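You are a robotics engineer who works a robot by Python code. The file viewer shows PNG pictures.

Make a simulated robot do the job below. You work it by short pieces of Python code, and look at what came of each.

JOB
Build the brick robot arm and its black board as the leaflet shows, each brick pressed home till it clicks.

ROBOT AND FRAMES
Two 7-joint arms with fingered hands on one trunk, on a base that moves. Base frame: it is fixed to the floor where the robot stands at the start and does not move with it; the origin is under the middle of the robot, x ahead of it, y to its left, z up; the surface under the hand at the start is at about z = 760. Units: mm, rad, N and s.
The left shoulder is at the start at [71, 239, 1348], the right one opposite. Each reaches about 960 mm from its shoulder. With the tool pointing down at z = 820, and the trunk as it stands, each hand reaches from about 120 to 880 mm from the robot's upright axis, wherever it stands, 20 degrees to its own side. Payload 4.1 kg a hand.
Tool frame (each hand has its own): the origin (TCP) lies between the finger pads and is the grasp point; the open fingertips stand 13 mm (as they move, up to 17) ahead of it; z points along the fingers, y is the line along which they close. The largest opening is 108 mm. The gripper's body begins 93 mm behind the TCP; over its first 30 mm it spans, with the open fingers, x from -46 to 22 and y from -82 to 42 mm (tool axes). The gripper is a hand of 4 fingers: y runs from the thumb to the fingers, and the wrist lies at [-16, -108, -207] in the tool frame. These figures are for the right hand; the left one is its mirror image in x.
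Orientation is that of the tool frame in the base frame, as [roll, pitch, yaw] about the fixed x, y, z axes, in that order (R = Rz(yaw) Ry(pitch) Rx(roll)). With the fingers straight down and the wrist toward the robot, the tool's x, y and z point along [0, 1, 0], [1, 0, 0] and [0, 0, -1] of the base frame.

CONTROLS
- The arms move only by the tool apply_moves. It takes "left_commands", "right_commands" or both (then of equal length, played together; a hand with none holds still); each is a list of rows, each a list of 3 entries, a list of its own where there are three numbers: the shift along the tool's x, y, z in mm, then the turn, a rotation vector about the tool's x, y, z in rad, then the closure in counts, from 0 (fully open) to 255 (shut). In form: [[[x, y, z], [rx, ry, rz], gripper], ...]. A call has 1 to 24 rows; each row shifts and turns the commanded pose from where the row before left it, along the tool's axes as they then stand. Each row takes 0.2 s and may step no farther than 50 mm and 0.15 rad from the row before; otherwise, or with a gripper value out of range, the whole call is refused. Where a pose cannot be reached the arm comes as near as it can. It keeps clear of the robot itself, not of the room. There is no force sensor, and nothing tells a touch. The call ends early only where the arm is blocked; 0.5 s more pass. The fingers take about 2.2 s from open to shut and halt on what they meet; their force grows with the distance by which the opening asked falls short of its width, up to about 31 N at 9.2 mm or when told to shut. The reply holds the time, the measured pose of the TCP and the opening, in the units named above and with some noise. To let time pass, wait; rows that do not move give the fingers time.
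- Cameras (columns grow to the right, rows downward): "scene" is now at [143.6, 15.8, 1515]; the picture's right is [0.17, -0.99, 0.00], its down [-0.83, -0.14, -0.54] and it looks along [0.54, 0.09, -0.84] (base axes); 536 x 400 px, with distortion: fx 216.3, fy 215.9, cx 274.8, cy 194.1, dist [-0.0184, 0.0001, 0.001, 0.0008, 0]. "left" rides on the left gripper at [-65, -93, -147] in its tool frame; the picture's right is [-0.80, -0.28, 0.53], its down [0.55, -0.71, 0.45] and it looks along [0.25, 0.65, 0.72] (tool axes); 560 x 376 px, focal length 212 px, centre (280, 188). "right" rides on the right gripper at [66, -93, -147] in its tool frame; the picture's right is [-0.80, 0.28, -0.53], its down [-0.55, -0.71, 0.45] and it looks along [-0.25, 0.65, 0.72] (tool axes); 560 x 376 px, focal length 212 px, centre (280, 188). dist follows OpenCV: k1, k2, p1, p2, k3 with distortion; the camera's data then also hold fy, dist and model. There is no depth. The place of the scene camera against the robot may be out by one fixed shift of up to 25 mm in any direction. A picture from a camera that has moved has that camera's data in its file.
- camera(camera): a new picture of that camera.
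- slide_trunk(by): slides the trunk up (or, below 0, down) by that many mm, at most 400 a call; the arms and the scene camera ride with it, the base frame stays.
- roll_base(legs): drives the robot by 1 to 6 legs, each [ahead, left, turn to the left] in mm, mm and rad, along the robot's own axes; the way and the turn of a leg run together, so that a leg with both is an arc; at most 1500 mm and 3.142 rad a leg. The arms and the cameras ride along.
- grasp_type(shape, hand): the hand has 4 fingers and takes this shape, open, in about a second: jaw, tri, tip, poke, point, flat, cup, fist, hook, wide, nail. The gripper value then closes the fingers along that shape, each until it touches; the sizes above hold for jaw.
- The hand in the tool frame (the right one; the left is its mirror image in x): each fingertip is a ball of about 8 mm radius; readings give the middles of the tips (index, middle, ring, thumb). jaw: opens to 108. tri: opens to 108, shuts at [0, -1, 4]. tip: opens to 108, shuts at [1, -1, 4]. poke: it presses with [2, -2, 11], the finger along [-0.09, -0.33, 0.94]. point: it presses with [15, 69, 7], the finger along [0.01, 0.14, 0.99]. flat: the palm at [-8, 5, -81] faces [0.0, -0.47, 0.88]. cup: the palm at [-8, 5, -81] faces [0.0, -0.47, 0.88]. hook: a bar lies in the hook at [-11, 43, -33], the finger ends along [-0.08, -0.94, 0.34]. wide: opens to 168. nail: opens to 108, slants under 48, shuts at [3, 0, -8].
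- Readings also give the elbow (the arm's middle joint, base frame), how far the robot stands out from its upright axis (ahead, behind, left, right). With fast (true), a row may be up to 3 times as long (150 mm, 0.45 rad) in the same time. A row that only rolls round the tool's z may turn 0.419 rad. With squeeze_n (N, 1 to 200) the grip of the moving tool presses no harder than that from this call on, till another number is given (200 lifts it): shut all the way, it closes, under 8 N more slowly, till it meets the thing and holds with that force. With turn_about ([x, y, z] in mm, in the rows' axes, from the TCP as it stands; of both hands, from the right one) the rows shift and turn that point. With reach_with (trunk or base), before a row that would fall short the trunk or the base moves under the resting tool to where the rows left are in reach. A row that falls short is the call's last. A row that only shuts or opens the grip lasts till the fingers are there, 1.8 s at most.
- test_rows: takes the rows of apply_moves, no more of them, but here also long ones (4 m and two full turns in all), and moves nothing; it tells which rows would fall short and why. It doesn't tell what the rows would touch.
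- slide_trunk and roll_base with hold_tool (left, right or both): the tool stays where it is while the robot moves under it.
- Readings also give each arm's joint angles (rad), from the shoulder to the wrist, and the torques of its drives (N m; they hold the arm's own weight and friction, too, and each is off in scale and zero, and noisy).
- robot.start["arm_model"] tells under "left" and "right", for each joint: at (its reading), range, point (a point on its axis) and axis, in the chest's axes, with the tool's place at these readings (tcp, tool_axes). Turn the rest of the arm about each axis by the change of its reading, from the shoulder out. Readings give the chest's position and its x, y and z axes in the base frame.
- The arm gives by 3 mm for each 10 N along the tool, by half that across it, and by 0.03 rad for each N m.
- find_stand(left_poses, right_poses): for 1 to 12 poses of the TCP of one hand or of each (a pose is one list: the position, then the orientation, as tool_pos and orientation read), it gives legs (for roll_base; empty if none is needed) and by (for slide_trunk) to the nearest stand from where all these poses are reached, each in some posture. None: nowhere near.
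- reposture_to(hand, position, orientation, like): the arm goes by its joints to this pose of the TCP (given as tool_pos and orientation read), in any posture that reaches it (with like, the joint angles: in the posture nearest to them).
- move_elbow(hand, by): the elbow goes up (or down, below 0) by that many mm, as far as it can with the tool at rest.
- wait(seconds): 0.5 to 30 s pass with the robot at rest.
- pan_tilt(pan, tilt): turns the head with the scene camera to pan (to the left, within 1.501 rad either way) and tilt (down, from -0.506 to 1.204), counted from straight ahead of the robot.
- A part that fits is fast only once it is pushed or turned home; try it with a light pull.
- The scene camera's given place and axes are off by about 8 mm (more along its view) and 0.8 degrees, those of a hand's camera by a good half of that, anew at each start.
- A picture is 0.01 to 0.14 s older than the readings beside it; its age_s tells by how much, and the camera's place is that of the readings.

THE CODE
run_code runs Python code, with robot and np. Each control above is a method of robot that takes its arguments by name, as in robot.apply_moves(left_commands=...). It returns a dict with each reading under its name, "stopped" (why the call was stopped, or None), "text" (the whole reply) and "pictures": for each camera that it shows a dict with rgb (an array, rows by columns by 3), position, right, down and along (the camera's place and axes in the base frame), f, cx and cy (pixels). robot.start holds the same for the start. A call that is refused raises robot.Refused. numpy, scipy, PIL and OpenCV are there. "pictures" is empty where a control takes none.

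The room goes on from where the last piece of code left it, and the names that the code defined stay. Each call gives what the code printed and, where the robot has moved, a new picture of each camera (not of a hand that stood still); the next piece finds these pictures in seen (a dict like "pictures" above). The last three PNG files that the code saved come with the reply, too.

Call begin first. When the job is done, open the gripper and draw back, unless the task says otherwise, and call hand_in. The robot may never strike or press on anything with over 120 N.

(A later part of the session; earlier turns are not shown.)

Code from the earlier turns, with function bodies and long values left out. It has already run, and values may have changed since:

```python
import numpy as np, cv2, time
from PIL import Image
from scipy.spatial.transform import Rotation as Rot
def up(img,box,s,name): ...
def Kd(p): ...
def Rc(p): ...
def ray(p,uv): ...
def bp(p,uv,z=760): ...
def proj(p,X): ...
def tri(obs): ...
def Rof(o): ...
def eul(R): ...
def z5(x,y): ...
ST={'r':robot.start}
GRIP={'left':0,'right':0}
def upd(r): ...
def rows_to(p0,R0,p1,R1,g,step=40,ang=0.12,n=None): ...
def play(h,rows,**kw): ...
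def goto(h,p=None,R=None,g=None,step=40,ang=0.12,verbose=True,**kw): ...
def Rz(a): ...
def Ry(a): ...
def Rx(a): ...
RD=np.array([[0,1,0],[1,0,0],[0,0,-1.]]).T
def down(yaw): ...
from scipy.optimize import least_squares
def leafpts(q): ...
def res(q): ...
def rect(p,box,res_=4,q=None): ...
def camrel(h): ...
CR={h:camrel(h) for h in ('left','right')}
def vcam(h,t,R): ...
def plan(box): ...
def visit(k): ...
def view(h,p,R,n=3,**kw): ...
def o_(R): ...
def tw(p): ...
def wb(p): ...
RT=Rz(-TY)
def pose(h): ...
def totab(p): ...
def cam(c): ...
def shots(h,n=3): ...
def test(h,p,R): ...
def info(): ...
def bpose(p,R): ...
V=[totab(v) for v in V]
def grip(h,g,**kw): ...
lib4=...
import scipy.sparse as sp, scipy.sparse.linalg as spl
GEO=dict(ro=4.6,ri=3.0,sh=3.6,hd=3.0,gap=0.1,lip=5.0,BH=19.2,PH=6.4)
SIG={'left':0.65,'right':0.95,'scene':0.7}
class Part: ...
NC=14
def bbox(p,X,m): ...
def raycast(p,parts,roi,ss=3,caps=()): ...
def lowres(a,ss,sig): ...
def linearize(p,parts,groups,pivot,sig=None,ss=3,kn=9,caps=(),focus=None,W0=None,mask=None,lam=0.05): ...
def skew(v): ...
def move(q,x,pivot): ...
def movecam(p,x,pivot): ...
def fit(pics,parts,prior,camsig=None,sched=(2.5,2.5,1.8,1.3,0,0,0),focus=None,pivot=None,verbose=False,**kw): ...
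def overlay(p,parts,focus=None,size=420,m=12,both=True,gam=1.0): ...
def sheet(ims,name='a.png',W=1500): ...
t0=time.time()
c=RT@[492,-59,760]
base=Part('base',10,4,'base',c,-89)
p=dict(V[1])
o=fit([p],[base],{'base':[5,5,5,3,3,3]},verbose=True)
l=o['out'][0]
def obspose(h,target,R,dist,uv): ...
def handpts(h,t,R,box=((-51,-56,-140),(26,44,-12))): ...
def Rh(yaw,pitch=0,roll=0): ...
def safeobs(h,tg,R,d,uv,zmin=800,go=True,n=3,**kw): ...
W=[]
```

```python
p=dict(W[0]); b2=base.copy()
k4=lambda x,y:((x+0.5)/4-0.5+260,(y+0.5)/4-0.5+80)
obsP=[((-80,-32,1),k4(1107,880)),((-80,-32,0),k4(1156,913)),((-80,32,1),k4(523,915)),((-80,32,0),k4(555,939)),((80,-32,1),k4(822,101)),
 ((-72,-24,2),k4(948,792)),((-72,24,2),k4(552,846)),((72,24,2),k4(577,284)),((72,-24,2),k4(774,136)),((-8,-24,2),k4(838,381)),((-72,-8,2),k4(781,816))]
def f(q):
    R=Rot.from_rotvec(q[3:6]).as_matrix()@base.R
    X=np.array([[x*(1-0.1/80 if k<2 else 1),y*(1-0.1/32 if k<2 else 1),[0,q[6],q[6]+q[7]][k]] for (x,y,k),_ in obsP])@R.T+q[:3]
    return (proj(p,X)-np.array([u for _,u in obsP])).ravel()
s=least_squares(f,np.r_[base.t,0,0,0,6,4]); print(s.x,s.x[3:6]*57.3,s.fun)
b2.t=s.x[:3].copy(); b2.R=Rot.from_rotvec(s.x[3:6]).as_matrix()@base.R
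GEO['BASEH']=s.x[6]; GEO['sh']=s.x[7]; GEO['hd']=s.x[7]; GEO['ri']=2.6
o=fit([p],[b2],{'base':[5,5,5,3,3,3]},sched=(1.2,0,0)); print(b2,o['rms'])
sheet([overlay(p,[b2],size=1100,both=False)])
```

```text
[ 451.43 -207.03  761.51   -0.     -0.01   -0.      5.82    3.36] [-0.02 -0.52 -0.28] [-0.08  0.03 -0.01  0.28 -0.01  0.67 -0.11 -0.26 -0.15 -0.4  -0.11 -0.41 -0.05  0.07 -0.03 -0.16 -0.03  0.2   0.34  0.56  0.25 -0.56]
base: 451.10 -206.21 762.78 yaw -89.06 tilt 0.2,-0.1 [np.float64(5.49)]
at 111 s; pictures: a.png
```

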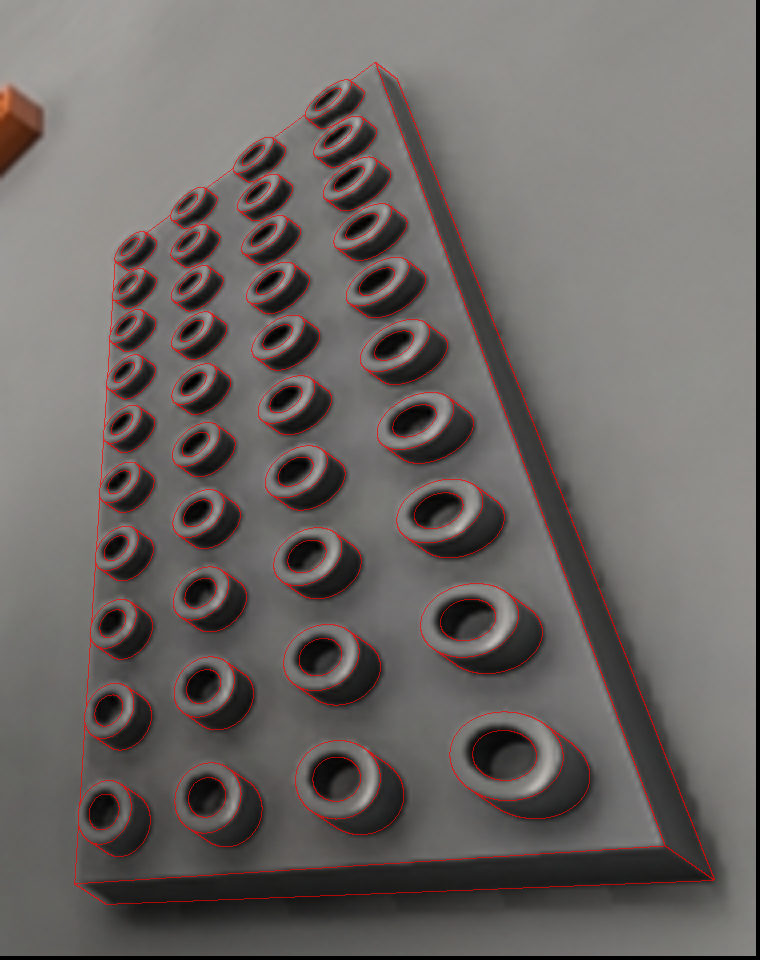

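```python
lib4=lib4.replace("A=np.zeros(U.shape);","A=np.zeros(U.shape); Sr=np.zeros(U.shape,np.float32);")
lib4=lib4.replace("Z[S_][m]=t[m]; L[S_][m]=k*NC+8; PI[S_][m]=k\n","Z[S_][m]=t[m]; L[S_][m]=k*NC+8; PI[S_][m]=k\n                A[S_][m]=np.arctan2(oo[1]+t*d[...,1],oo[0]+t*d[...,0])[m]; Sr[S_][m]=((2*np.sqrt(np.abs(r2))-ro-ri)/(ro-ri))[m]\n")
lib4=lib4.replace("return dict(D=D,","return dict(Sr=Sr,D=D,")
lib4=lib4.replace("    gx,gy=ww//kn+2","        if l>=0 and l%NC==8: bases+=[(m*rc['Sr']*np.cos(rc['A'])).astype(np.float32),(m*rc['Sr']*np.sin(rc['A'])).astype(np.float32)]\n    gx,gy=ww//kn+2")
# use all model gradients on stud surfaces, not only label edges
lib4=lib4.replace("np.nonzero(L[a]!=L[b])","np.nonzero((L[a]!=L[b])|((L[a]>=0)&(L[a]%NC>=7)))")
g0=dict(GEO); open('lib4.py','w').write(lib4); exec(lib4); GEO.update(g0)
import os; print(os.cpu_count())
def score(p,q,sched=(0,0)):
    q=q.copy(); o=fit([p],[q],{q.group:[5,5,5,3,3,3]},sched=sched); l=linearize(p,[q],[q.group],q.t); return l['rms'],q
t0=time.time()
r0,b2=score(p,b2,(0,0,0)); print(r0,b2,time.time()-t0)
for key,vals in [('sh',(3.0,3.8,4.3)),('BASEH',(5.4,6.4)),('ro',(4.3,4.8)),('ri',(2.3,2.9)),('hd',(2.5,4.3))]:
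    best=GEO[key]
    for v_ in vals:
        GEO[key]=v_; r1,q=score(p,b2); print(key,v_,round(r1,3),q)
        if r1<r0: r0,best,b2=r1,v_,q
    GEO[key]=best
print(GEO)
```

```text
2
8.07051328180879 base: 451.19 -206.33 762.56 yaw -89.10 tilt 0.1,-0.1 6.329410076141357
sh 3.0 9.537 base: 451.16 -206.27 762.64 yaw -89.08 tilt 0.1,-0.2
sh 3.8 7.132 base: 451.31 -206.53 762.25 yaw -89.13 tilt 0.1,-0.1
sh 4.3 7.166 base: 451.44 -206.75 761.84 yaw -89.15 tilt 0.0,-0.1
BASEH 5.4 7.216 base: 451.34 -206.58 762.61 yaw -89.13 tilt 0.0,-0.2
BASEH 6.4 7.092 base: 451.23 -206.39 761.81 yaw -89.09 tilt 0.2,0.0
ro 4.3 8.83 base: 451.42 -206.75 761.36 yaw -89.15 tilt -0.0,-0.1
ro 4.8 6.623 base: 451.23 -206.39 761.90 yaw -89.10 tilt 0.1,-0.0
ri 2.3 8.529 base: 451.24 -206.43 761.86 yaw -89.11 tilt 0.1,-0.0
ri 2.9 6.193 base: 451.29 -206.50 761.79 yaw -89.11 tilt 0.1,-0.1
hd 2.5 6.158 base: 451.34 -206.57 761.70 yaw -89.12 tilt 0.1,-0.1
hd 4.3 6.649 base: 451.28 -206.48 761.82 yaw -89.10 tilt 0.1,-0.1
{'ro': 4.8, 'ri': 2.9, 'sh': 3.8, 'hd': 2.5, 'gap': 0.1, 'lip': 5.0, 'BH': 19.2, 'PH': 6.4, 'BASEH': 6.4}
at 111 s; pictures: none, as the robot has not moved
```

```python
GEO.update(hd=3.0)
for sg in (0.45,0.55,0.75):
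    SIG['left']=sg; print(sg,linearize(p,[b2],['base'],b2.t)['rms'])
b1=base.copy()
for sg in (0.65,0.8,0.95):
    SIG['right']=sg; print(sg,score(dict(V[1]),b1))
ctr=[451,-207,765]
for R,d,uv in [(Rh(-70,10,0),220,(400,200)),(Rh(-30,0,0),230,(400,180)),(Rh(10,0,10),230,(420,200)),(Rh(-30,20,20),200,(420,200)),(Rh(-40,0,-15),260,(380,150)),(Rh(-95,0,10),220,(400,220))]:
    W.append(safeobs('left',ctr,R,d,uv,zmin=815))
goto('left',[470,80,950],down(-30))
```

```text
0.45 6.344045596323538
0.55 6.108686785345571
0.75 6.391714916942901
0.65 (np.float64(4.986423214897077), base: 449.65 -208.04 760.41 yaw -88.95 tilt 0.1,1.0)
0.8 (np.float64(5.10771871637997), base: 449.63 -208.05 760.56 yaw -88.95 tilt 0.1,0.9)
0.95 (np.float64(5.366524180839486), base: 449.60 -208.06 760.72 yaw -88.96 tilt 0.1,0.8)
tcp [ 542.93 -170.19  818.26] view [ 0.05 -0.56 -0.82] low 820 every row is in reach
left at [ 543.52 -171.76  818.6 ] err [ 0.59 -1.57  0.34] rot [-2. -1.  3.] gap 0.0
tcp [ 496.75 -105.47  818.71] view [ 0.29 -0.39 -0.87] low 831 every row is in reach
left at [ 494.68 -106.9   818.2 ] err [-2.07 -1.43 -0.51] rot [ 0.  1. -0.] gap 0.0
tcp [ 444.31 -105.81  846.89] view [ 0.36  0.02 -0.93] low 854 every row is in reach
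left at [ 443.35 -102.42  847.1 ] err [-0.95  3.4   0.21] rot [ 0. -5.  2.] gap 0.0
tcp [ 492.1  -128.4   838.51] view [ 0.62 -0.22 -0.75] low 822 every row is in reach
left at [ 493.33 -129.8   838.7 ] err [ 1.24 -1.4   0.19] rot [ 2. -3. -1.] gap 0.0
tcp [490.68 -70.91 816.61] view [ 0.19 -0.68 -0.71] low 790 every row is in reach
left at [491.59 -71.09 815.6 ] err [ 0.91 -0.18 -1.01] rot [-2.  5.  3.] gap 0.0
tcp [ 526.26 -233.06  839.14] view [ 0.03 -0.34 -0.94] low 846 every row is in reach
left at [ 526.37 -232.01  842.6 ] err [0.1  1.05 3.46] rot [ 5. -2. -1.] gap 0.0
left at [467.2   80.36 946.9 ] err [-2.8   0.36 -3.1 ] rot [-6.  0.  2.] gap 0.0
at 131 s; pictures: scene, left
```

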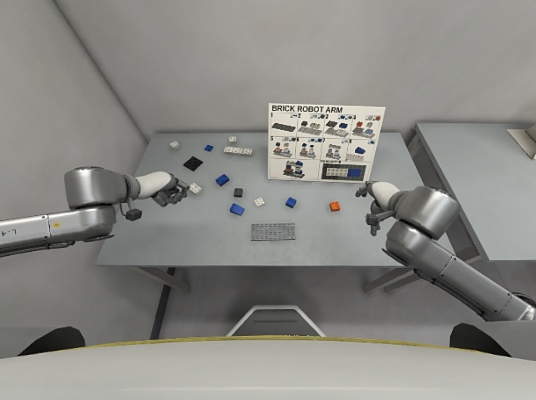

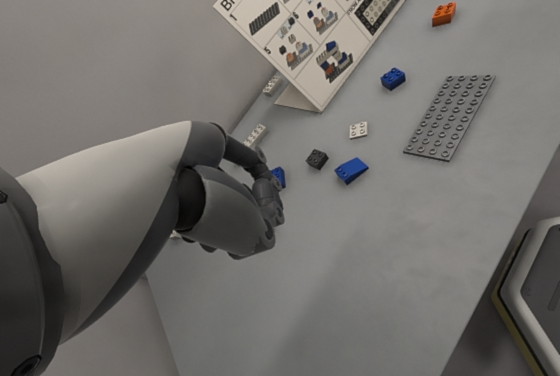

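```python
V2=[]
JB=((-51,-70,-140),(25,78,12))
for R,d,uv in [(Rh(0,0,0),230,(160,200)),(Rh(30,0,0),230,(160,180)),(Rh(70,10,0),220,(160,200)),(Rh(50,25,-20),190,(140,220)),(Rh(20,0,15),260,(170,150)),(Rh(-25,0,-10),230,(140,200)),(Rh(0,20,-15),200,(140,200))]:
    V2.append(safeobs('right',ctr,R,d,uv,zmin=805,box=JB))
goto('right',[480,-400,900],down(0))
```

```text
tcp [ 453.78 -307.1   825.4 ] view [ 0.39  0.15 -0.91] low 813 every row is in reach
right at [ 450.67 -308.36  824.9 ] err [-3.11 -1.25 -0.5 ] rot [ 7.  1. -2.] gap 103.3
tcp [ 497.08 -307.97  817.09] view [ 0.29  0.39 -0.87] low 805 every row is in reach
right at [ 498.91 -309.73  817.5 ] err [ 1.82 -1.76  0.41] rot [-5.  0.  1.] gap 103.3
tcp [ 542.87 -242.91  828.97] view [ 0.05  0.56 -0.83] low 793 every row is in reach
right at [ 543.65 -242.89  826.7 ] err [ 0.78  0.02 -2.27] rot [-4. -3.  0.] gap 103.3
tcp [ 517.08 -253.11  852.55] view [ 0.56  0.4  -0.73] low 789 every row is in reach
right at [ 517.6  -251.87  851.8 ] err [ 0.52  1.24 -0.75] rot [-0. -1. -1.] gap 103.3
tcp [ 450.2  -353.13  829.79] view [ 0.37  0.59 -0.71] low 765 every row is in reach
right at [ 448.17 -354.55  829.8 ] err [-2.03 -1.42  0.01] rot [ 4. -0.  3.] gap 103.3
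tcp [ 418.93 -303.18  845.17] view [ 0.34 -0.11 -0.93] low 829 every row is in reach
right at [ 418.35 -303.95  846.4 ] err [-0.58 -0.77  1.23] rot [-0. -2. -2.] gap 103.3
tcp [ 451.11 -301.48  845.91] view [ 0.65 -0.04 -0.76] low 789 every row is in reach
right at [ 451.47 -301.68  845.7 ] err [ 0.37 -0.2  -0.21] rot [-0. 10.  1.] gap 103.3
right at [ 480.99 -398.85  899.4 ] err [ 0.99  1.15 -0.6 ] rot [ -1. -11.  -3.] gap 103.3
at 149 s; pictures: scene, right
```

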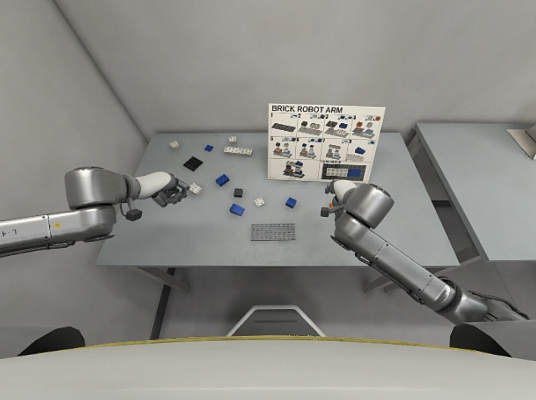

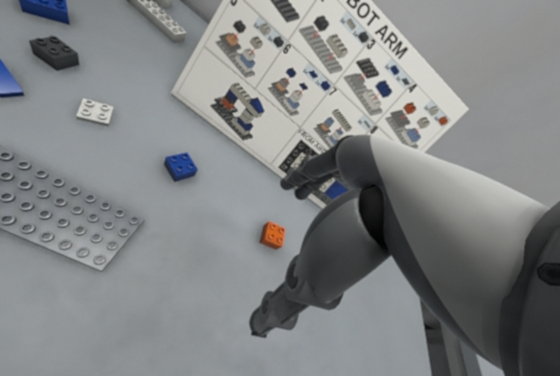

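```python
SIG.update(left=0.58,right=0.72)
t0=time.time()
CAL=[]
for p in W+V2:
    q=Part('base',10,4,'base',[450.5,-207,761],-89)
    o=fit([dict(p)],[q],{'base':[8,8,8,3,3,3]},sched=(2.5,2.0,1.2,0,0)); CAL.append((p,q,o)); print(p['hand'],q,o['rms'],o['last'][0,:3])
print(time.time()-t0)
```

```text
left base: 451.36 -206.60 761.68 yaw -89.12 tilt 0.0,-0.1 [np.float64(4.32)] [-0. -0.  0.]
left base: 452.14 -206.32 763.27 yaw -89.06 tilt 0.2,-0.4 [np.float64(5.85)] [-0.02 -0.01  0.07]
left base: 454.55 -210.03 759.57 yaw -89.14 tilt -0.7,-0.9 [np.float64(11.58)] [ 0.15 -0.17  0.1 ]
left base: 455.43 -209.52 759.29 yaw -89.08 tilt 2.0,-1.5 [np.float64(6.74)] [ 0.09 -0.21  0.36]
left base: 452.47 -209.06 758.63 yaw -89.36 tilt -0.1,-2.2 [np.float64(10.13)] [-0.14 -0.05  0.17]
left base: 454.34 -208.66 762.69 yaw -89.25 tilt -0.0,-0.1 [np.float64(5.72)] [-0.04  0.18  0.3 ]
left base: 453.43 -206.33 762.67 yaw -89.14 tilt 0.2,-0.5 [np.float64(4.48)] [-0.01 -0.03  0.01]
right base: 449.87 -209.20 759.06 yaw -88.89 tilt 0.1,0.6 [np.float64(3.35)] [-0.02 -0.01  0.08]
right base: 447.70 -212.47 770.31 yaw -89.55 tilt -3.5,8.6 [np.float64(7.13)] [ 0.07 -0.27 -0.11]
right base: 450.19 -206.65 755.34 yaw -88.43 tilt -2.0,0.2 [np.float64(8.01)] [ 0.14 -0.39  0.76]
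right base: 447.49 -211.35 765.68 yaw -90.37 tilt -3.0,2.2 [np.float64(8.48)] [ 0.1  -0.54 -0.01]
right base: 450.36 -208.89 757.91 yaw -88.59 tilt 0.4,0.5 [np.float64(3.21)] [-0.   -0.    0.01]
right base: 449.96 -205.64 760.09 yaw -88.84 tilt 0.5,0.8 [np.float64(3.51)] [ 0.    0.   -0.02]
right base: 450.77 -208.66 759.62 yaw -88.99 tilt 0.1,0.2 [np.float64(3.87)] [0.   0.   0.01]
60.94857168197632
at 149 s; pictures: none, as the robot has not moved
```

```python
lib5=r'''
def shiftsearch(p,parts,focus,rng=6,sig=0.9,ss=3):
    H_,W_=p['rgb'].shape[:2]; foc=[q for q in parts if q.name in focus]
    b=bbox(p,np.vstack([q.corners(4) for q in foc]),7)
    x0,y0=np.maximum(b[0],0); x1,y1=np.minimum(b[1],[W_,H_])
    rc=raycast(p,parts,(x0,y0,x1,y1),ss,p.get('caps',())); L=rc['L']
    fm=np.isin(rc['PI'][1::ss,1::ss],[k for k,q in enumerate(parts) if q in foc]).astype(np.uint8)
    valid=(cv2.dilate(fm,np.ones((9,9),np.uint8))>0)&~rc['occ']
    if p.get('mask') is not None: valid&=~p['mask'][y0:y1,x0:x1]
    yy,xx=np.nonzero(valid)
    ok=(yy+y0-rng>=0)&(yy+y0+rng<H_)&(xx+x0-rng>=0)&(xx+x0+rng<W_); yy,xx=yy[ok],xx[ok]
    hp=lambda a:a-0.85*cv2.GaussianBlur(a,(0,0),5)
    B=[]
    for l in np.unique(L):
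        m=(L==l).astype(np.float32); B.append(hp(np.ascontiguousarray(lowres(m,ss,sig)))[yy,xx])
        if l>=0 and l%NC in(7,9):
            for f_ in(np.cos,np.sin): B.append(hp(np.ascontiguousarray(lowres(m*f_(rc['A']),ss,sig)))[yy,xx])
    B+= [np.ones(len(yy)),(xx-xx.mean())/20,(yy-yy.mean())/20]
    u,s,_=np.linalg.svd(np.array(B).T,full_matrices=False); Q=u[:,s>1e-3*s[0]]
    I=hp(cv2.GaussianBlur(p['rgb'].astype(np.float32),(0,0),0.6)); S_=np.zeros((2*rng+1,)*2)
    for dy in range(-rng,rng+1):
        for dx in range(-rng,rng+1):
            Y=I[yy+y0+dy,xx+x0+dx]; Y=Y-Y.mean(0); S_[dy+rng,dx+rng]=((Q.T@Y)**2).sum()/(Y**2).sum()
    j,i=np.unravel_index(S_.argmax(),S_.shape); d=np.array([i-rng,j-rng],float)
    if 0<i<2*rng: d[0]+=0.5*(S_[j,i-1]-S_[j,i+1])/(S_[j,i-1]-2*S_[j,i]+S_[j,i+1])
    if 0<j<2*rng: d[1]+=0.5*(S_[j-1,i]-S_[j+1,i])/(S_[j-1,i]-2*S_[j,i]+S_[j+1,i])
    return d,S_.max()
def snap(p,parts,group,rng=6,focus=None):
    focus=focus or [q.name for q in parts if q.group==group]
    d,s=shiftsearch(p,parts,focus,rng)
    c=np.mean([q.t+q.R@[0,0,q.h] for q in parts if q.name in focus],0)
    dx=bp(p,proj(p,c)[0]+d,c[2])-c
    for q in parts:
        if q.group==group: q.t=q.t+dx
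    return dx,s
def snapcam(p,parts,focus,rng=5):
    d,s=shiftsearch(p,parts,focus,rng)
    c=np.mean([q.t+q.R@[0,0,q.h] for q in parts if q.name in focus],0)
    v=c-p['position']; r_=ray(p,proj(p,c)[0]+d)[0]
    dx=v-r_*np.linalg.norm(v); p['position']=p['position']+dx
    return dx,s
'''
open('lib5.py','w').write(lib5); exec(lib5)
t0=time.time()
for i,(p,q,o) in enumerate(CAL):
    if o['rms'][0]<4.5: continue
    q=Part('base',10,4,'base',[450.5,-207,761],-89)
    print(snap(p,[q],'base'))
    o=fit([dict(p)],[q],{'base':[2,2,2,.3,.3,.3]},sched=(1.0,0))
    o=fit([dict(p)],[q],{'base':[8,8,8,3,3,3]},sched=(0,0,0)); CAL[i]=(p,q,o); print(p['hand'],q,o['rms'],o['last'][0,:3])
print(time.time()-t0)
```

```text
(array([ 1.96, -0.42,  0.  ]), np.float64(0.7485658334639416))
left base: 452.13 -206.31 763.30 yaw -89.06 tilt 0.2,-0.4 [np.float64(5.81)] [-0.    0.    0.01]
(array([ 5.05, -4.44,  0.  ]), np.float64(0.6064857156186))
left base: 454.27 -210.18 764.43 yaw -89.26 tilt 0.2,0.0 [np.float64(4.93)] [ 0.   -0.   -0.01]
(array([ 4.61, -3.38,  0.  ]), np.float64(0.6219634724903216))
left base: 454.30 -210.14 762.91 yaw -89.10 tilt 0.3,0.3 [np.float64(4.07)] [ 0.   -0.   -0.01]
(array([ 3.33, -2.72,  0.  ]), np.float64(0.6788020695345739))
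left base: 452.87 -209.50 762.11 yaw -89.10 tilt 0.3,-0.2 [np.float64(4.67)] [ 0. -0. -0.]
(array([ 4.28, -3.11,  0.  ]), np.float64(0.7241442036776793))
left base: 454.33 -208.61 762.77 yaw -89.25 tilt 0.0,-0.1 [np.float64(5.66)] [-0. -0. -0.]
(array([ 0.18, -5.09,  0.  ]), np.float64(0.668514296045544))
right base: 451.28 -210.97 759.36 yaw -88.91 tilt -0.2,0.8 [np.float64(3.36)] [-0.   -0.    0.01]
(array([ 6.16, -4.71,  0.  ]), np.float64(0.2504210194984404))
right base: 456.58 -211.75 757.43 yaw -88.80 tilt 0.3,0.2 [np.float64(4.43)] [-0.02 -0.41  0.42]
(array([ 3.47, -5.03,  0.  ]), np.float64(0.5661333266703351))
right base: 454.27 -211.30 759.20 yaw -89.04 tilt -0.2,0.2 [np.float64(3.26)] [ 0.  0. -0.]
35.6535918712616
at 149 s; pictures: none, as the robot has not moved
```

```python
p,q,o=CAL[9]; o=fit([dict(p)],[q],{'base':[8,8,8,3,3,3]},sched=(0,0,0,0)); CAL[9]=(p,q,o); print(q,o['rms'],o['last'][0,:3])
def res(z):
    P0=z[:3]; R0=Rot.from_rotvec(z[3:6]).as_matrix()@Rz(-89); e=[]
    for p,q,o in CAL:
        c=z[6:12] if p['hand']=='left' else z[12:18]
        M=Rc(p); tc=M.T@(q.t-p['position']); Rq=M.T@q.R
        M2=M@Rot.from_rotvec(c[3:]).as_matrix(); pos=p['position']+M@c[:3]
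        e+=[(pos+M2@tc-P0)/0.7,Rot.from_matrix(M2@Rq@R0.T).as_rotvec()/[0.004,0.004,0.002]]
    e+=[z[6:9]/4,z[12:15]/4,z[9:12]/0.008,z[15:18]/0.008]
    return np.concatenate(e)
s=least_squares(res,np.r_[451,-207,760,np.zeros(15)]); z=s.x
sd=np.sqrt(np.diag(np.linalg.inv(s.jac.T@s.jac)))
print(z[:3],z[3:6]*57.3,sd[:3]); print(z[6:9],z[9:12]*57.3,sd[6:9]); print(z[12:15],z[15:18]*57.3,sd[12:15])
print(s.fun[:-12].reshape(-1,6)*[.7,.7,.7,.23,.23,.115])
CC={'left':z[6:12].copy(),'right':z[12:18].copy()}
```

```text
base: 456.49 -213.10 759.41 yaw -88.83 tilt -0.4,0.3 [np.float64(3.25)] [ 0.    0.05 -0.08]
[ 455.6  -207.01  760.82] [ 0.09 -0.05 -0.12] [0.34 0.36 0.67]
[-1.17  2.7   3.13] [ 0.05  0.07 -0.18] [0.7  0.63 0.54]
[-1.03 -3.51  1.08] [0.31 0.54 0.28] [0.71 0.65 0.55]
[[-0.45  0.44  0.23 -0.18  0.05 -0.08]
 [-0.59  0.55 -0.01 -0.04 -0.15  0.09]
 [ 0.62 -1.19  1.02 -0.04  0.11 -0.07]
 [-1.12 -0.01  0.01  0.08  0.25  0.08]
 [ 0.01 -0.11  0.08  0.03 -0.12 -0.01]
 [ 0.47 -0.62 -1.21 -0.23  0.02 -0.05]
 [ 0.8  -0.24 -0.35  0.02 -0.24  0.03]
 [-0.4  -0.59 -0.58 -0.07  0.07 -0.06]
 [-0.53  0.06 -0.23 -0.11  0.25 -0.07]
 [ 1.04 -0.77  0.54  0.06  0.07 -0.01]
 [ 0.16  0.57  0.54  0.13 -0.26 -0.02]
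 [-0.06  0.86 -0.92  0.4  -0.01  0.1 ]
 [ 0.04  0.74 -0.03  0.03  0.33  0.1 ]
 [ 0.03  0.28  0.89 -0.1  -0.38 -0.02]]
at 149 s; pictures: none, as the robot has not moved
```

```python
lib6=r'''
def cam(c):
    p=totab(robot.camera(camera=c)['pictures'][c]); p['hand']=c
    if c in CC:
        M=Rc(p); p['position']=p['position']+M@CC[c][:3]; M=M@Rot.from_rotvec(CC[c][3:]).as_matrix()
        p['right'],p['down'],p['along']=M[:,0].copy(),M[:,1].copy(),M[:,2].copy()
    return p
def caps_of(h):
    t,R=pose(h); sg=np.array([1 if h=='right' else -1,1,1]); out=[]
    for i,tp in enumerate(ST['r'][h+'_fingertips']):
        tp=np.array(tp,float)
        path=[(0,0,0,9),(0,6,-14,10),(0,14,-30,11),(0,18,-50,12)] if i<3 else [(0,0,0,9.5),(-1,-9,-8,11),(-2,-18,-20,13),(-4,-22,-42,16),(-6,-22,-65,24)]
        path=np.array(path,float)
        for a,b in zip(path[:-1],path[1:]):
            for s in(0,0.33,0.67): c=a+(b-a)*s; out.append((t+R@(tp+c[:3]*sg),c[3]))
    return out
def look(h,n=3):
    p=shots(h,n); p['caps']=caps_of('left')+caps_of('right'); return p
def settle(s=0.5): return upd(robot.wait(seconds=s))
def shape(h,s):
    r=upd(robot.grasp_type(shape=s,hand=h)); GRIP[h]=0; return r
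ZT=760.3
FLAT=[6,6,0.3,0.05,0.05,10]
def locate(p,q,rng=6,yaws=(0,),others=(),show=True):
    best=None
    for dy in yaws:
        c=q.copy(); c.R=Rz(dy)@c.R; dx,s=snap(p,[c]+list(others),c.group,rng)
        if best is None or s>best[0]: best=(s,c)
    q.t,q.R=best[1].t,best[1].R
    o=fit([dict(p)],[q]+list(others),{q.group:FLAT},sched=(1.2,1.0,0,0,0))
    if show: print(q,'score %.2f'%best[0],o['rms'],'last',o['last'][0,[0,1,5]])
    return o
'''
open('lib6.py','w').write(lib6); exec(lib6)
for h in CC:
    c,Q=CR[h]; CR[h]=(c+Q@CC[h][:3],Q@Rot.from_rotvec(CC[h][3:]).as_matrix())
base=Part('base',10,4,'base',[455.6,-207,ZT],-89.1)
upd(robot.slide_trunk(by=-100))
goto('right',[560,-200,840],down(0)); settle(); info()
p=look('right'); 
up(p['rgb'],(0,0,330,376),3,'a.png')
```

```text
right at [ 560.82 -197.15  842.4 ] err [0.82 2.85 2.4 ] rot [-1. -1. -6.] gap 103.3
base [   2.64 -214.52    0.  ] 0.6211283417517564 chest [   6.28 -211.07 1247.8 ] t 153.5
left [468.56  80.02 846.6 ] rpy [ -0.29  -0.09 -30.02] elb [ 168.08  392.05 1166.  ] q [0.396, 1.374, -1.114, 2.307, 0.368, -0.691, 0.929] fist 0.0
right [ 561.17 -196.74  842.3 ] rpy [ 0.06 -0.03 -0.28] elb [ 290.5  -484.48  926.9 ] q [0.522, 0.209, -0.963, 1.871, -0.037, -1.674, 1.129] tri 103.3
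at 153 s; pictures: scene, right, left, a.png
```

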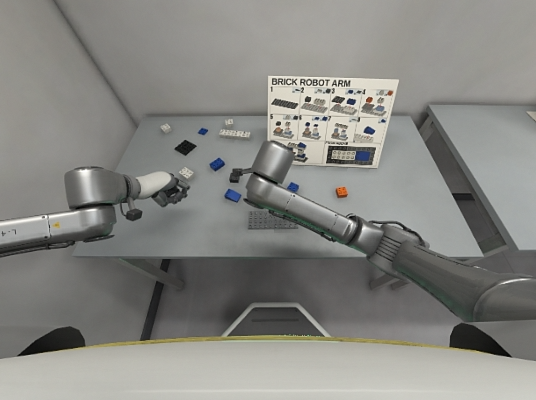

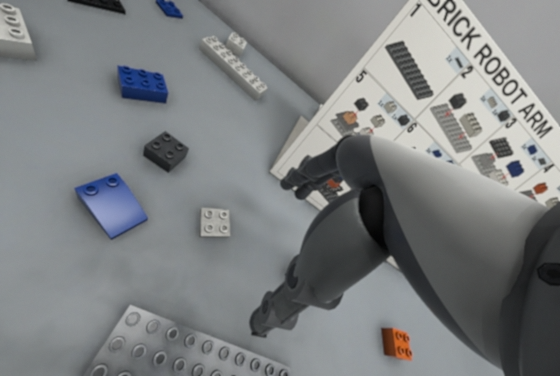

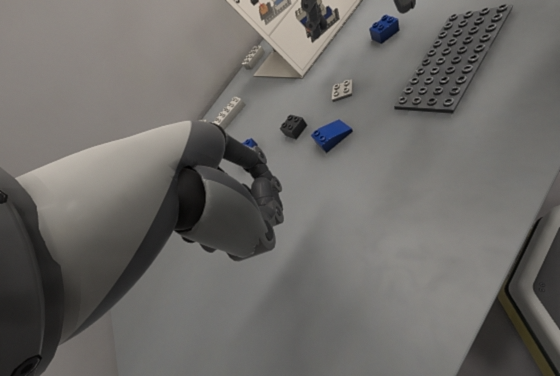

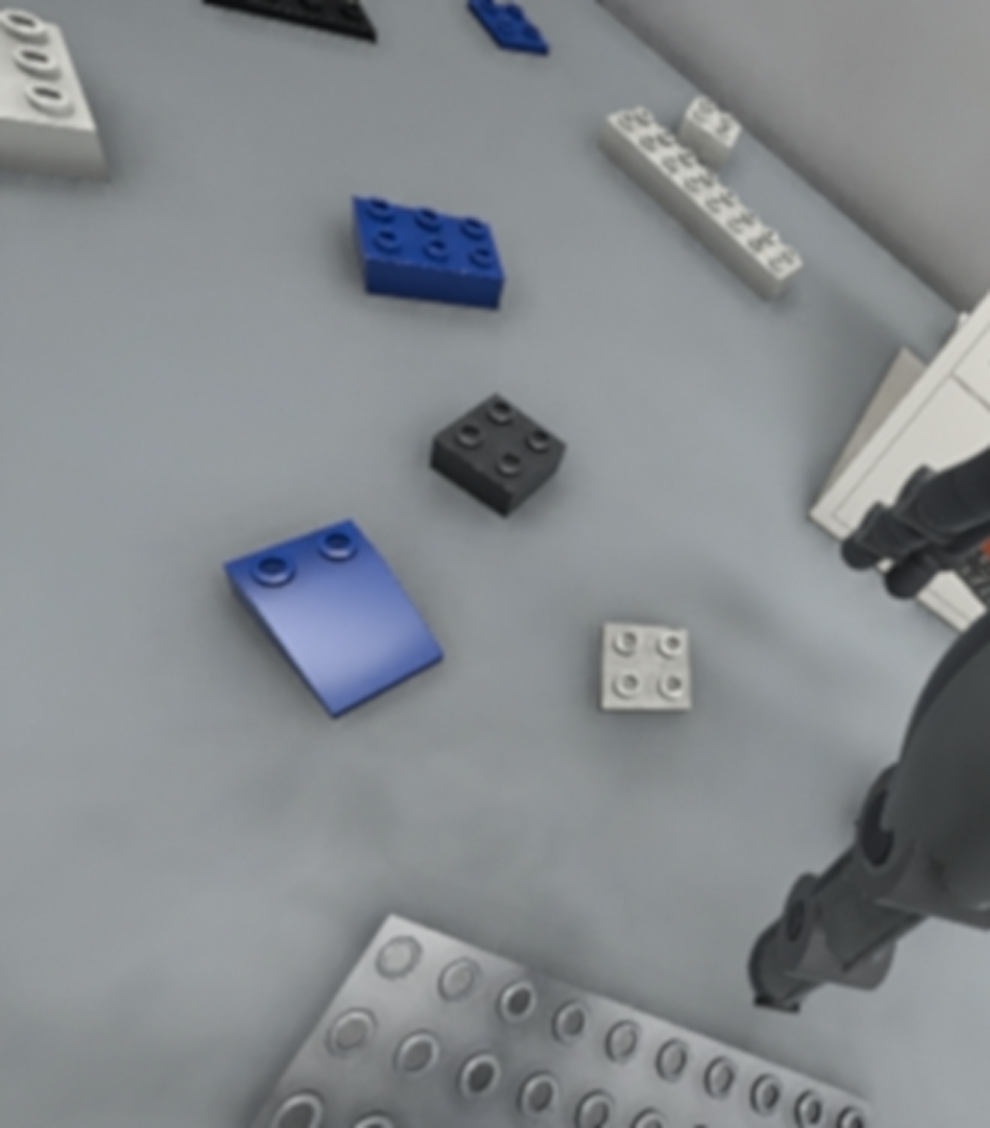

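```python
def from2(name,nx,ny,kind,p,a,b,where='diag'):
    """a,b: pixels of two stud centres: first and last stud of one long row ('row', other row to the left) """
    q=Part(name,nx,ny,kind); z=ZT+q.h+GEO['sh']
    A,B=bp(p,a,z),bp(p,b,z); d=B-A; yaw=np.degrees(np.arctan2(d[1],d[0]))
    if where=='diag': yaw-=np.degrees(np.arctan2(ny-1,nx-1)); c=(A+B)/2
    q.R=Rz(yaw); q.t=np.array([c[0],c[1],ZT]); return q
k3=lambda x,y:((x+0.5)/3-0.5,(y+0.5)/3-0.5)
P={}
P['dark1']=from2('dark1',2,2,'brick',p,k3(509,462),k3(500,410))
P['b23']=from2('b23',3,2,'brick',p,k3(387,240),k3(474,226))
P['wpl']=from2('wpl',2,2,'plate',p,k3(628,683),k3(672,641))
A,B=bp(p,k3(271,569),ZT+23),bp(p,k3(336,543),ZT+23); yaw=np.degrees(np.arctan2(*(B-A)[[1,0]]))-90
c=(A+B)/2+Rz(yaw)@[16,0,0]; P['slope']=Part('slope',3,2,'slope',[c[0],c[1],ZT],yaw)
for k in P: print(P[k]); locate(p,P[k],rng=3)
pL=look('left')
sheet([overlay(p,[P[k]],size=330) for k in P]+[overlay(pL,[P[k]],size=330) for k in ('dark1','slope')])
```

```text
dark1: 622.66 -65.02 760.30 yaw -4.35 tilt 0.0,0.0
dark1: 624.22 -64.75 759.02 yaw -4.12 tilt 0.0,-0.0 score 0.91 [np.float64(3.58)] last [0.03 0.01 0.  ]
b23: 687.55 8.21 760.30 yaw -43.53 tilt 0.0,0.0
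b23: 689.86 10.06 758.86 yaw -44.75 tilt 0.0,0.0 score 0.89 [np.float64(3.28)] last [0.02 0.01 0.02]
wpl: 581.41 -151.99 760.30 yaw -60.10 tilt 0.0,0.0
wpl: 580.64 -152.00 760.86 yaw -61.16 tilt 0.0,-0.0 score 0.87 [np.float64(3.8)] last [-0.  0. -0.]
slope: 544.68 -67.20 760.30 yaw -111.13 tilt 0.0,0.0
slope: 545.37 -66.41 758.93 yaw -112.55 tilt -0.0,0.0 score 0.67 [np.float64(2.4)] last [-0.  0. -0.]
at 153 s; pictures: a.png
```

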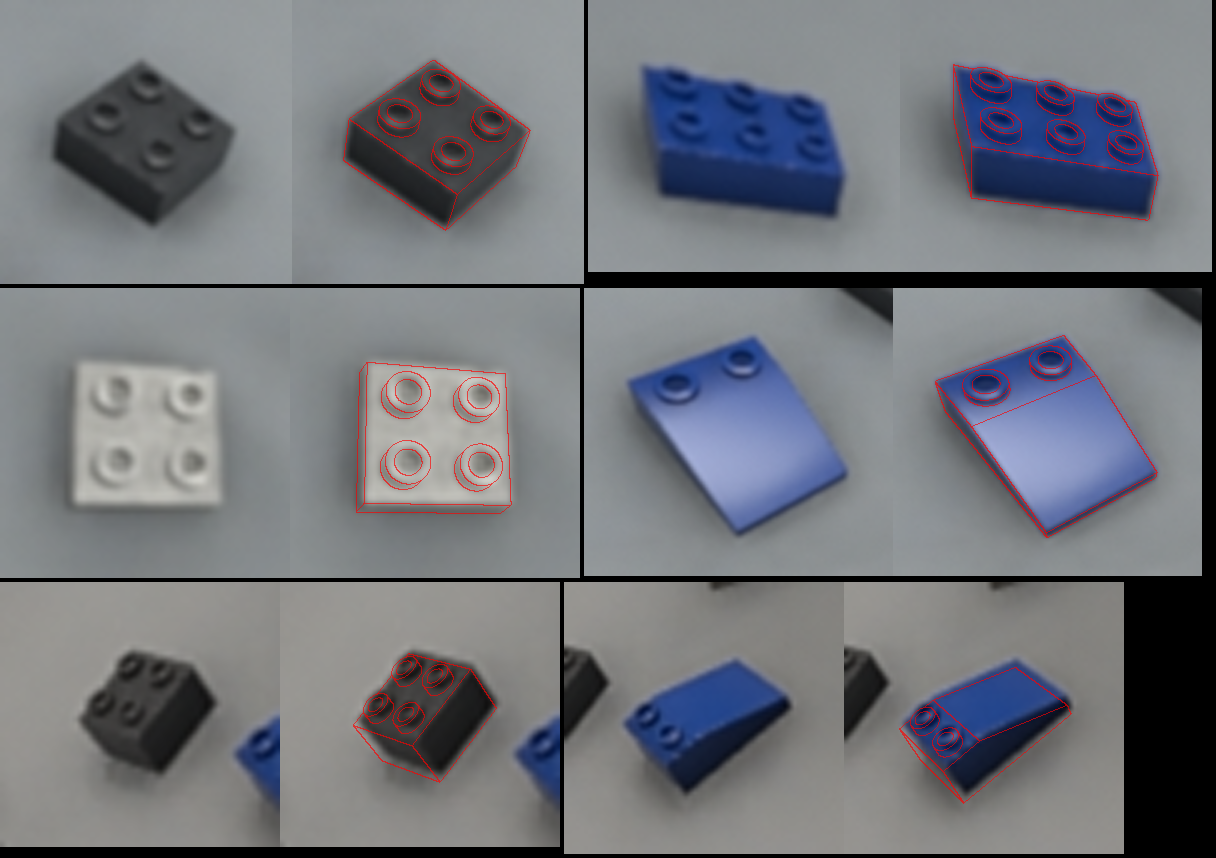

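```python
lib4=lib4.replace("I=p['rgb'].astype(np.float32)\n    if sig>s0","I=p['rgb'].astype(np.float32); I=(130/GAM*(I/130)**GAM).astype(np.float32)\n    if sig>s0").replace("NC=14","NC=14\nGAM=2.2")
lib4=lib4.replace("GEO=dict(ro=4.6,ri=3.0,sh=3.6,hd=3.0,gap=0.1,lip=5.0,BH=19.2,PH=6.4)","GEO=dict(ro=4.8,ri=2.9,sh=3.8,hd=3.0,gap=0.1,lip=5.0,BH=19.2,PH=6.4)").replace("SIG={'left':0.65,'right':0.95,'scene':0.7}","SIG={'left':0.58,'right':0.72,'scene':0.7}")
open('lib4.py','w').write(lib4); exec(lib4)
for GAM in (1,1.6,2.2):
  for gap in (0.1,0.3):
    GEO['gap']=gap; out=[]
    for pp,ks in ((p,P),(pL,('dark1','slope','wpl'))):
      for k in ks:
        q=P[k].copy(); 
        if pp is pL: snap(pp,[q],k,3)
        o=fit([dict(pp)],[q],{k:[20,20,20,.1,.1,5]},sched=(0,0,0,0)); out.append('%s z%.1f r%.2f'%(k,q.t[2],o['rms'][0]))
    print(GAM,gap,out)
```

```text
1 0.1 ['dark1 z755.7 r2.99', 'b23 z756.3 r3.12', 'wpl z762.9 r3.72', 'slope z758.2 r2.34', 'dark1 z753.6 r3.66', 'slope z756.9 r3.89', 'wpl z760.8 r5.59']
1 0.3 ['dark1 z757.9 r3.02', 'b23 z757.5 r3.06', 'wpl z764.9 r3.77', 'slope z759.9 r2.35', 'dark1 z755.4 r3.66', 'slope z758.3 r3.91', 'wpl z762.4 r5.74']
1.6 0.1 ['dark1 z757.2 r2.03', 'b23 z758.0 r2.21', 'wpl z762.3 r3.99', 'slope z758.4 r2.25', 'dark1 z755.5 r2.56', 'slope z758.7 r3.03', 'wpl z760.6 r5.06']
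1.6 0.3 ['dark1 z759.5 r2.03', 'b23 z759.4 r2.17', 'wpl z764.3 r4.07', 'slope z760.2 r2.25', 'dark1 z757.5 r2.56', 'slope z760.1 r3.00', 'wpl z762.4 r5.14']
2.2 0.1 ['dark1 z758.6 r1.47', 'b23 z759.4 r1.83', 'wpl z761.8 r4.55', 'slope z758.4 r2.28', 'dark1 z757.1 r2.05', 'slope z760.1 r2.67', 'wpl z760.4 r5.08']
2.2 0.3 ['dark1 z760.9 r1.48', 'b23 z760.7 r1.81', 'wpl z763.7 r4.66', 'slope z760.2 r2.27', 'dark1 z758.9 r2.01', 'slope z761.6 r2.66', 'wpl z762.0 r5.07']
at 153 s; pictures: none, as the robot has not moved
```

```python
GAM=2.2; GEO['gap']=0.2; FLAT=[6,6,0.1,0.05,0.05,10]
for k in P: P[k].t[2]=ZT; locate(p,P[k],rng=2)
goto('left',[450,120,900],down(-30))
q=P['dark1']
print(test('right',[q.t[0],q.t[1],778],down(q.yaw)))
goto('right',[q.t[0],q.t[1],840],down(q.yaw),g=135)
goto('right',[q.t[0],q.t[1],805],down(q.yaw)); settle(); info()
p=look('right'); locate(p,q,rng=3)
print(ST['r']['right_fingertips'])
sheet([overlay(p,[q],size=600,m=40)])
```

```text
dark1: 623.36 -65.01 760.25 yaw -4.30 tilt 0.0,-0.0 score 0.92 [np.float64(1.49)] last [ 0.    0.   -0.03]
b23: 688.46 9.04 760.29 yaw -44.75 tilt 0.0,-0.0 score 0.91 [np.float64(1.81)] last [-0.   -0.    0.02]
wpl: 580.95 -152.07 760.35 yaw -61.20 tilt 0.0,-0.0 score 0.92 [np.float64(4.98)] last [ 0.   -0.01  0.03]
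slope: 545.08 -66.76 760.15 yaw -112.42 tilt -0.0,0.0 score 0.67 [np.float64(2.32)] last [0. 0. 0.]
left at [447.47 121.57 900.2 ] err [-2.53  1.57  0.2 ] rot [ 1. -2. -0.] gap 0.0
every row is in reach
right at [623.69 -63.22 834.6 ] err [ 0.33  1.79 -5.4 ] rot [-4.  4.  3.] gap 54.1
right at [619.4  -64.46 805.2 ] err [-3.96  0.56  0.2 ] rot [-0. -1.  6.] gap 50.1
base [   2.61 -214.61    0.  ] 0.6211283417517564 chest [   7.51 -210.21 1249.3 ] t 157.0
left [448.45 121.36 897.5 ] rpy [  0.17   0.09 -30.02] elb [ 137.58  405.64 1248.8 ] q [0.377, 1.595, -1.068, 2.403, 0.452, -0.585, 0.927] fist 0.0
right [619.68 -64.55 805.1 ] rpy [ 0.11  0.09 -3.95] elb [ 360.17 -380.1   988.  ] q [0.817, -0.005, -1.15, 1.328, 0.096, -1.491, 1.422] tri 50.1
dark1: 623.48 -64.52 760.36 yaw -4.29 tilt 0.0,-0.0 score 0.83 [np.float64(1.0)] last [-0.   -0.    0.01]
[[9.0, 33.2, 3.5], [-10.1, 31.1, 4.7], [-27.0, -7.7, -59.8], [-1.9, -34.1, 2.8]]
at 157 s; pictures: scene, right, left, a.png
```

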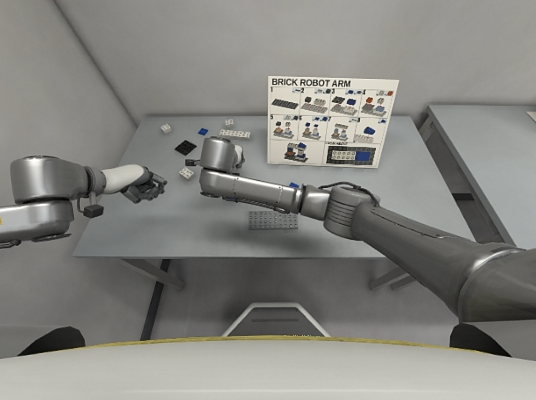

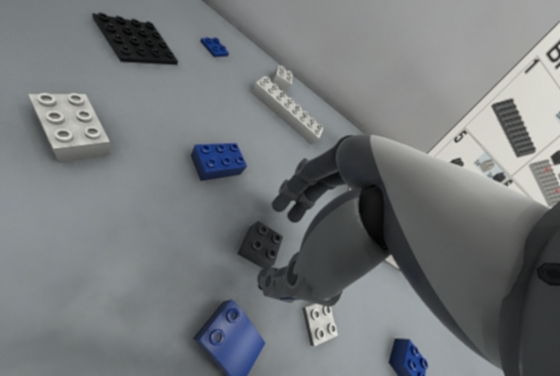

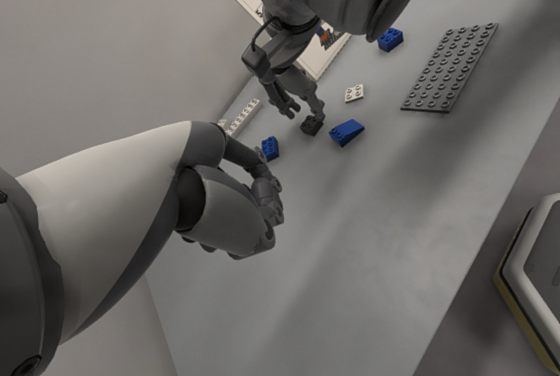

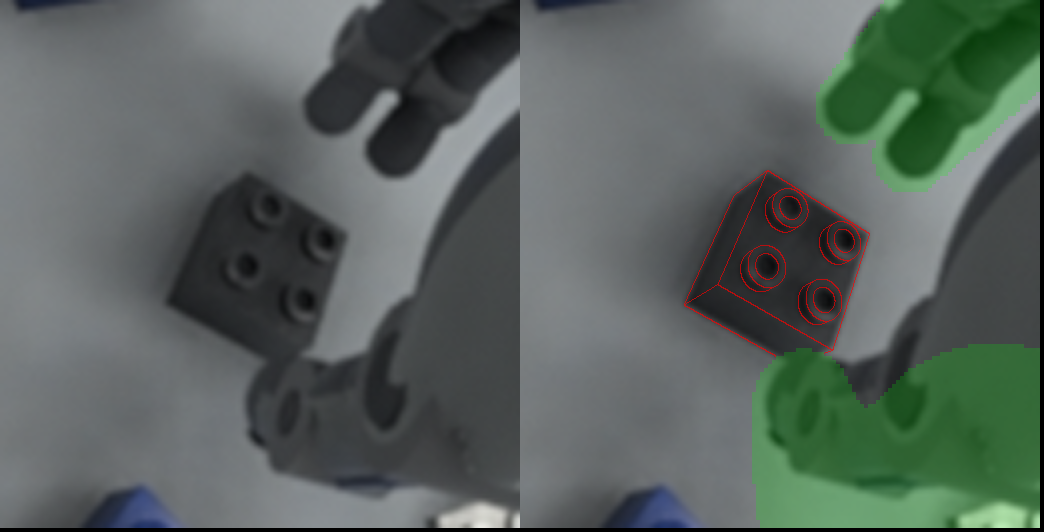

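```python
lib7=r'''
_m=np.zeros((376,560),np.uint8)
cv2.fillPoly(_m,[np.array([(299,236),(294,262),(296,290),(312,308),(345,300),(400,270),(520,376),(560,376),(560,195),(372,130),(335,135),(332,165),(345,188),(315,208)])],1)
HM={'right':_m>0}
_m=np.zeros((376,560),np.uint8)
cv2.fillPoly(_m,[np.array([(262,226),(267,250),(266,276),(250,295),(215,288),(160,258),(40,376),(0,376),(0,175),(190,116),(225,121),(229,150),(215,172),(246,195)])],1)
HM['left']=_m>0
def look(h,n=3):
    p=shots(h,n); p['caps']=caps_of('left')+caps_of('right'); p['mask']=HM[h]; return p
def rel(h,d=(0,0,0),w=(0,0,0),n=1,g=None,about=None,wait=0.5,**kw):
    """shift d (table frame, mm) and turn w (table frame, deg) about the point 'about'"""
    t,R=pose(h); dR=Rot.from_rotvec(np.array(w,float),degrees=True).as_matrix()
    t1=t+np.array(d,float) if about is None else about+dR@(t-about)+np.array(d,float)
    r=play(h,rows_to(t,R,t1,dR@R,GRIP[h] if g is None else g,n=n),**kw)
    if wait and not r.get('stopped'): settle(wait)
    return r
def fine(h,p,R,tol=1.2,it=3,step=25):
    for i in range(it):
        goto(h,p,R,step=step,verbose=False); settle(); t,R1=pose(h)
        e=t-p; w=Rot.from_matrix(R1@R.T).as_rotvec(degrees=True)
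        if np.abs(e).max()<tol and np.abs(w).max()<0.4: break
    print(h,'fine',i+1,'err',e,w)
'''
open('lib7.py','w').write(lib7); exec(lib7)
fine('right',np.array([q.t[0],q.t[1],795]),down(q.yaw))
rel('right',[0,0,-17],n=3); info()
p=look('right'); locate(p,q,rng=3); t,R=pose('right'); print('brick in tool',R.T@(q.t-t))
sheet([overlay(p,[q],size=500,m=30)])
```

```text
right fine 3 err [ 0.88 -0.19 -0.4 ] [-0.05  0.15 -0.18]
base [   2.61 -214.61    0.  ] 0.6211283417517564 chest [   7.51 -210.21 1249.3 ] t 162.0
left [448.39 121.49 897.4 ] rpy [  0.17   0.09 -30.02] elb [ 137.58  405.64 1248.8 ] q [0.377, 1.595, -1.068, 2.403, 0.452, -0.585, 0.927] fist 0.0
right [624.29 -67.2  779.3 ] rpy [ 0.    0.15 -4.47] elb [ 356.46 -378.26  984.1 ] q [0.803, -0.021, -1.166, 1.251, 0.08, -1.429, 1.438] tri 50.2
dark1: 623.35 -65.00 760.35 yaw -4.25 tilt 0.0,-0.0 score 0.65 [np.float64(1.0)] last [ 0.    0.   -0.02]
brick in tool [ 2.12 -1.06 18.95]
at 162 s; pictures: scene, right, a.png
```

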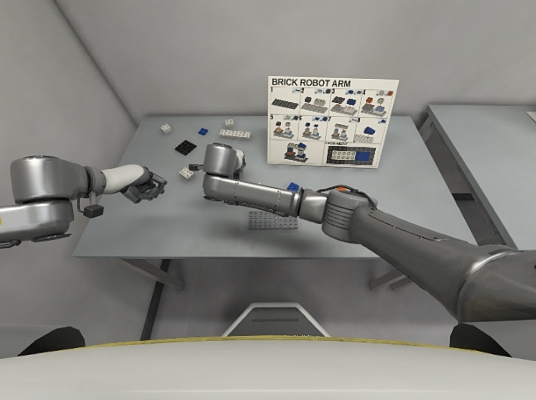

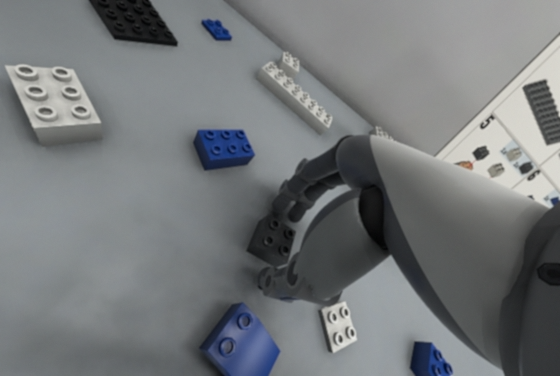

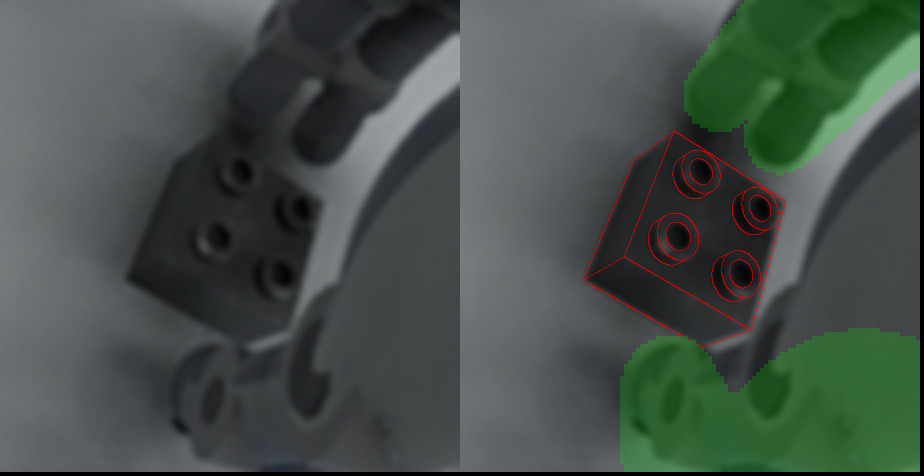

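```python
rel('right',[-0.5,1.8,-1.3])
t,R=pose('right'); print(t)
r=grip('right',255,squeeze_n=15); settle(); r=ST['r']; print(r['right_finger_gap'],r['right_fingertips'],pose('right')[0])
def intool(h,q):
    t,R=pose(h); return R.T@(q.t-t),R.T@q.R
def attach(h,q,rel_):
    t,R=pose(h); q.t=t+R@rel_[0]; q.R=R@rel_[1]
def showrel(rl): return 'in tool %s rot %s'%(rl[0],Rot.from_matrix(RD@rl[1]).as_euler('xyz',degrees=True))
HELD=intool('right',q); print(showrel(HELD))
rel('right',[0,0,40],n=5); r=ST['r']; print(r['right_finger_gap'],r['right_fingertips'])
attach('right',q,HELD); p=look('right'); print(snap(p,[q],q.group,3))
o=fit([p],[q],{q.group:[2,2,2,4,4,4]},sched=(1.0,0,0,0,0)); print(q,o['sd'],o['rms']); HELD=intool('right',q); print(showrel(HELD))
sheet([overlay(p,[q],size=500,m=30,gam=0.7)])
```

```text
[624.27 -64.99 779.7 ]
27.0 [[9.4, 19.6, 3.9], [-8.4, 20.0, 4.0], [-26.9, -5.6, -69.9], [-1.6, -22.2, 3.2]] [624.27 -64.99 779.6 ]
in tool [-0.08 -0.87 19.25] rot [ 0.02 -0.17  0.22]
27.0 [[9.4, 19.6, 3.9], [-8.4, 20.0, 4.0], [-27.2, -3.7, -71.5], [-1.6, -22.2, 3.2]]
(array([ 0.74, -0.79,  0.  ]), np.float64(0.7020822828136132))
dark1: 623.91 -66.62 799.96 yaw -4.79 tilt 0.5,2.1 [[0.11 0.12 0.25 0.42 0.55 0.25]] [np.float64(1.0)]
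in tool [-1.26 -0.5  19.34] rot [ 0.28  1.95 -0.32]
at 168 s; pictures: scene, right, a.png
```

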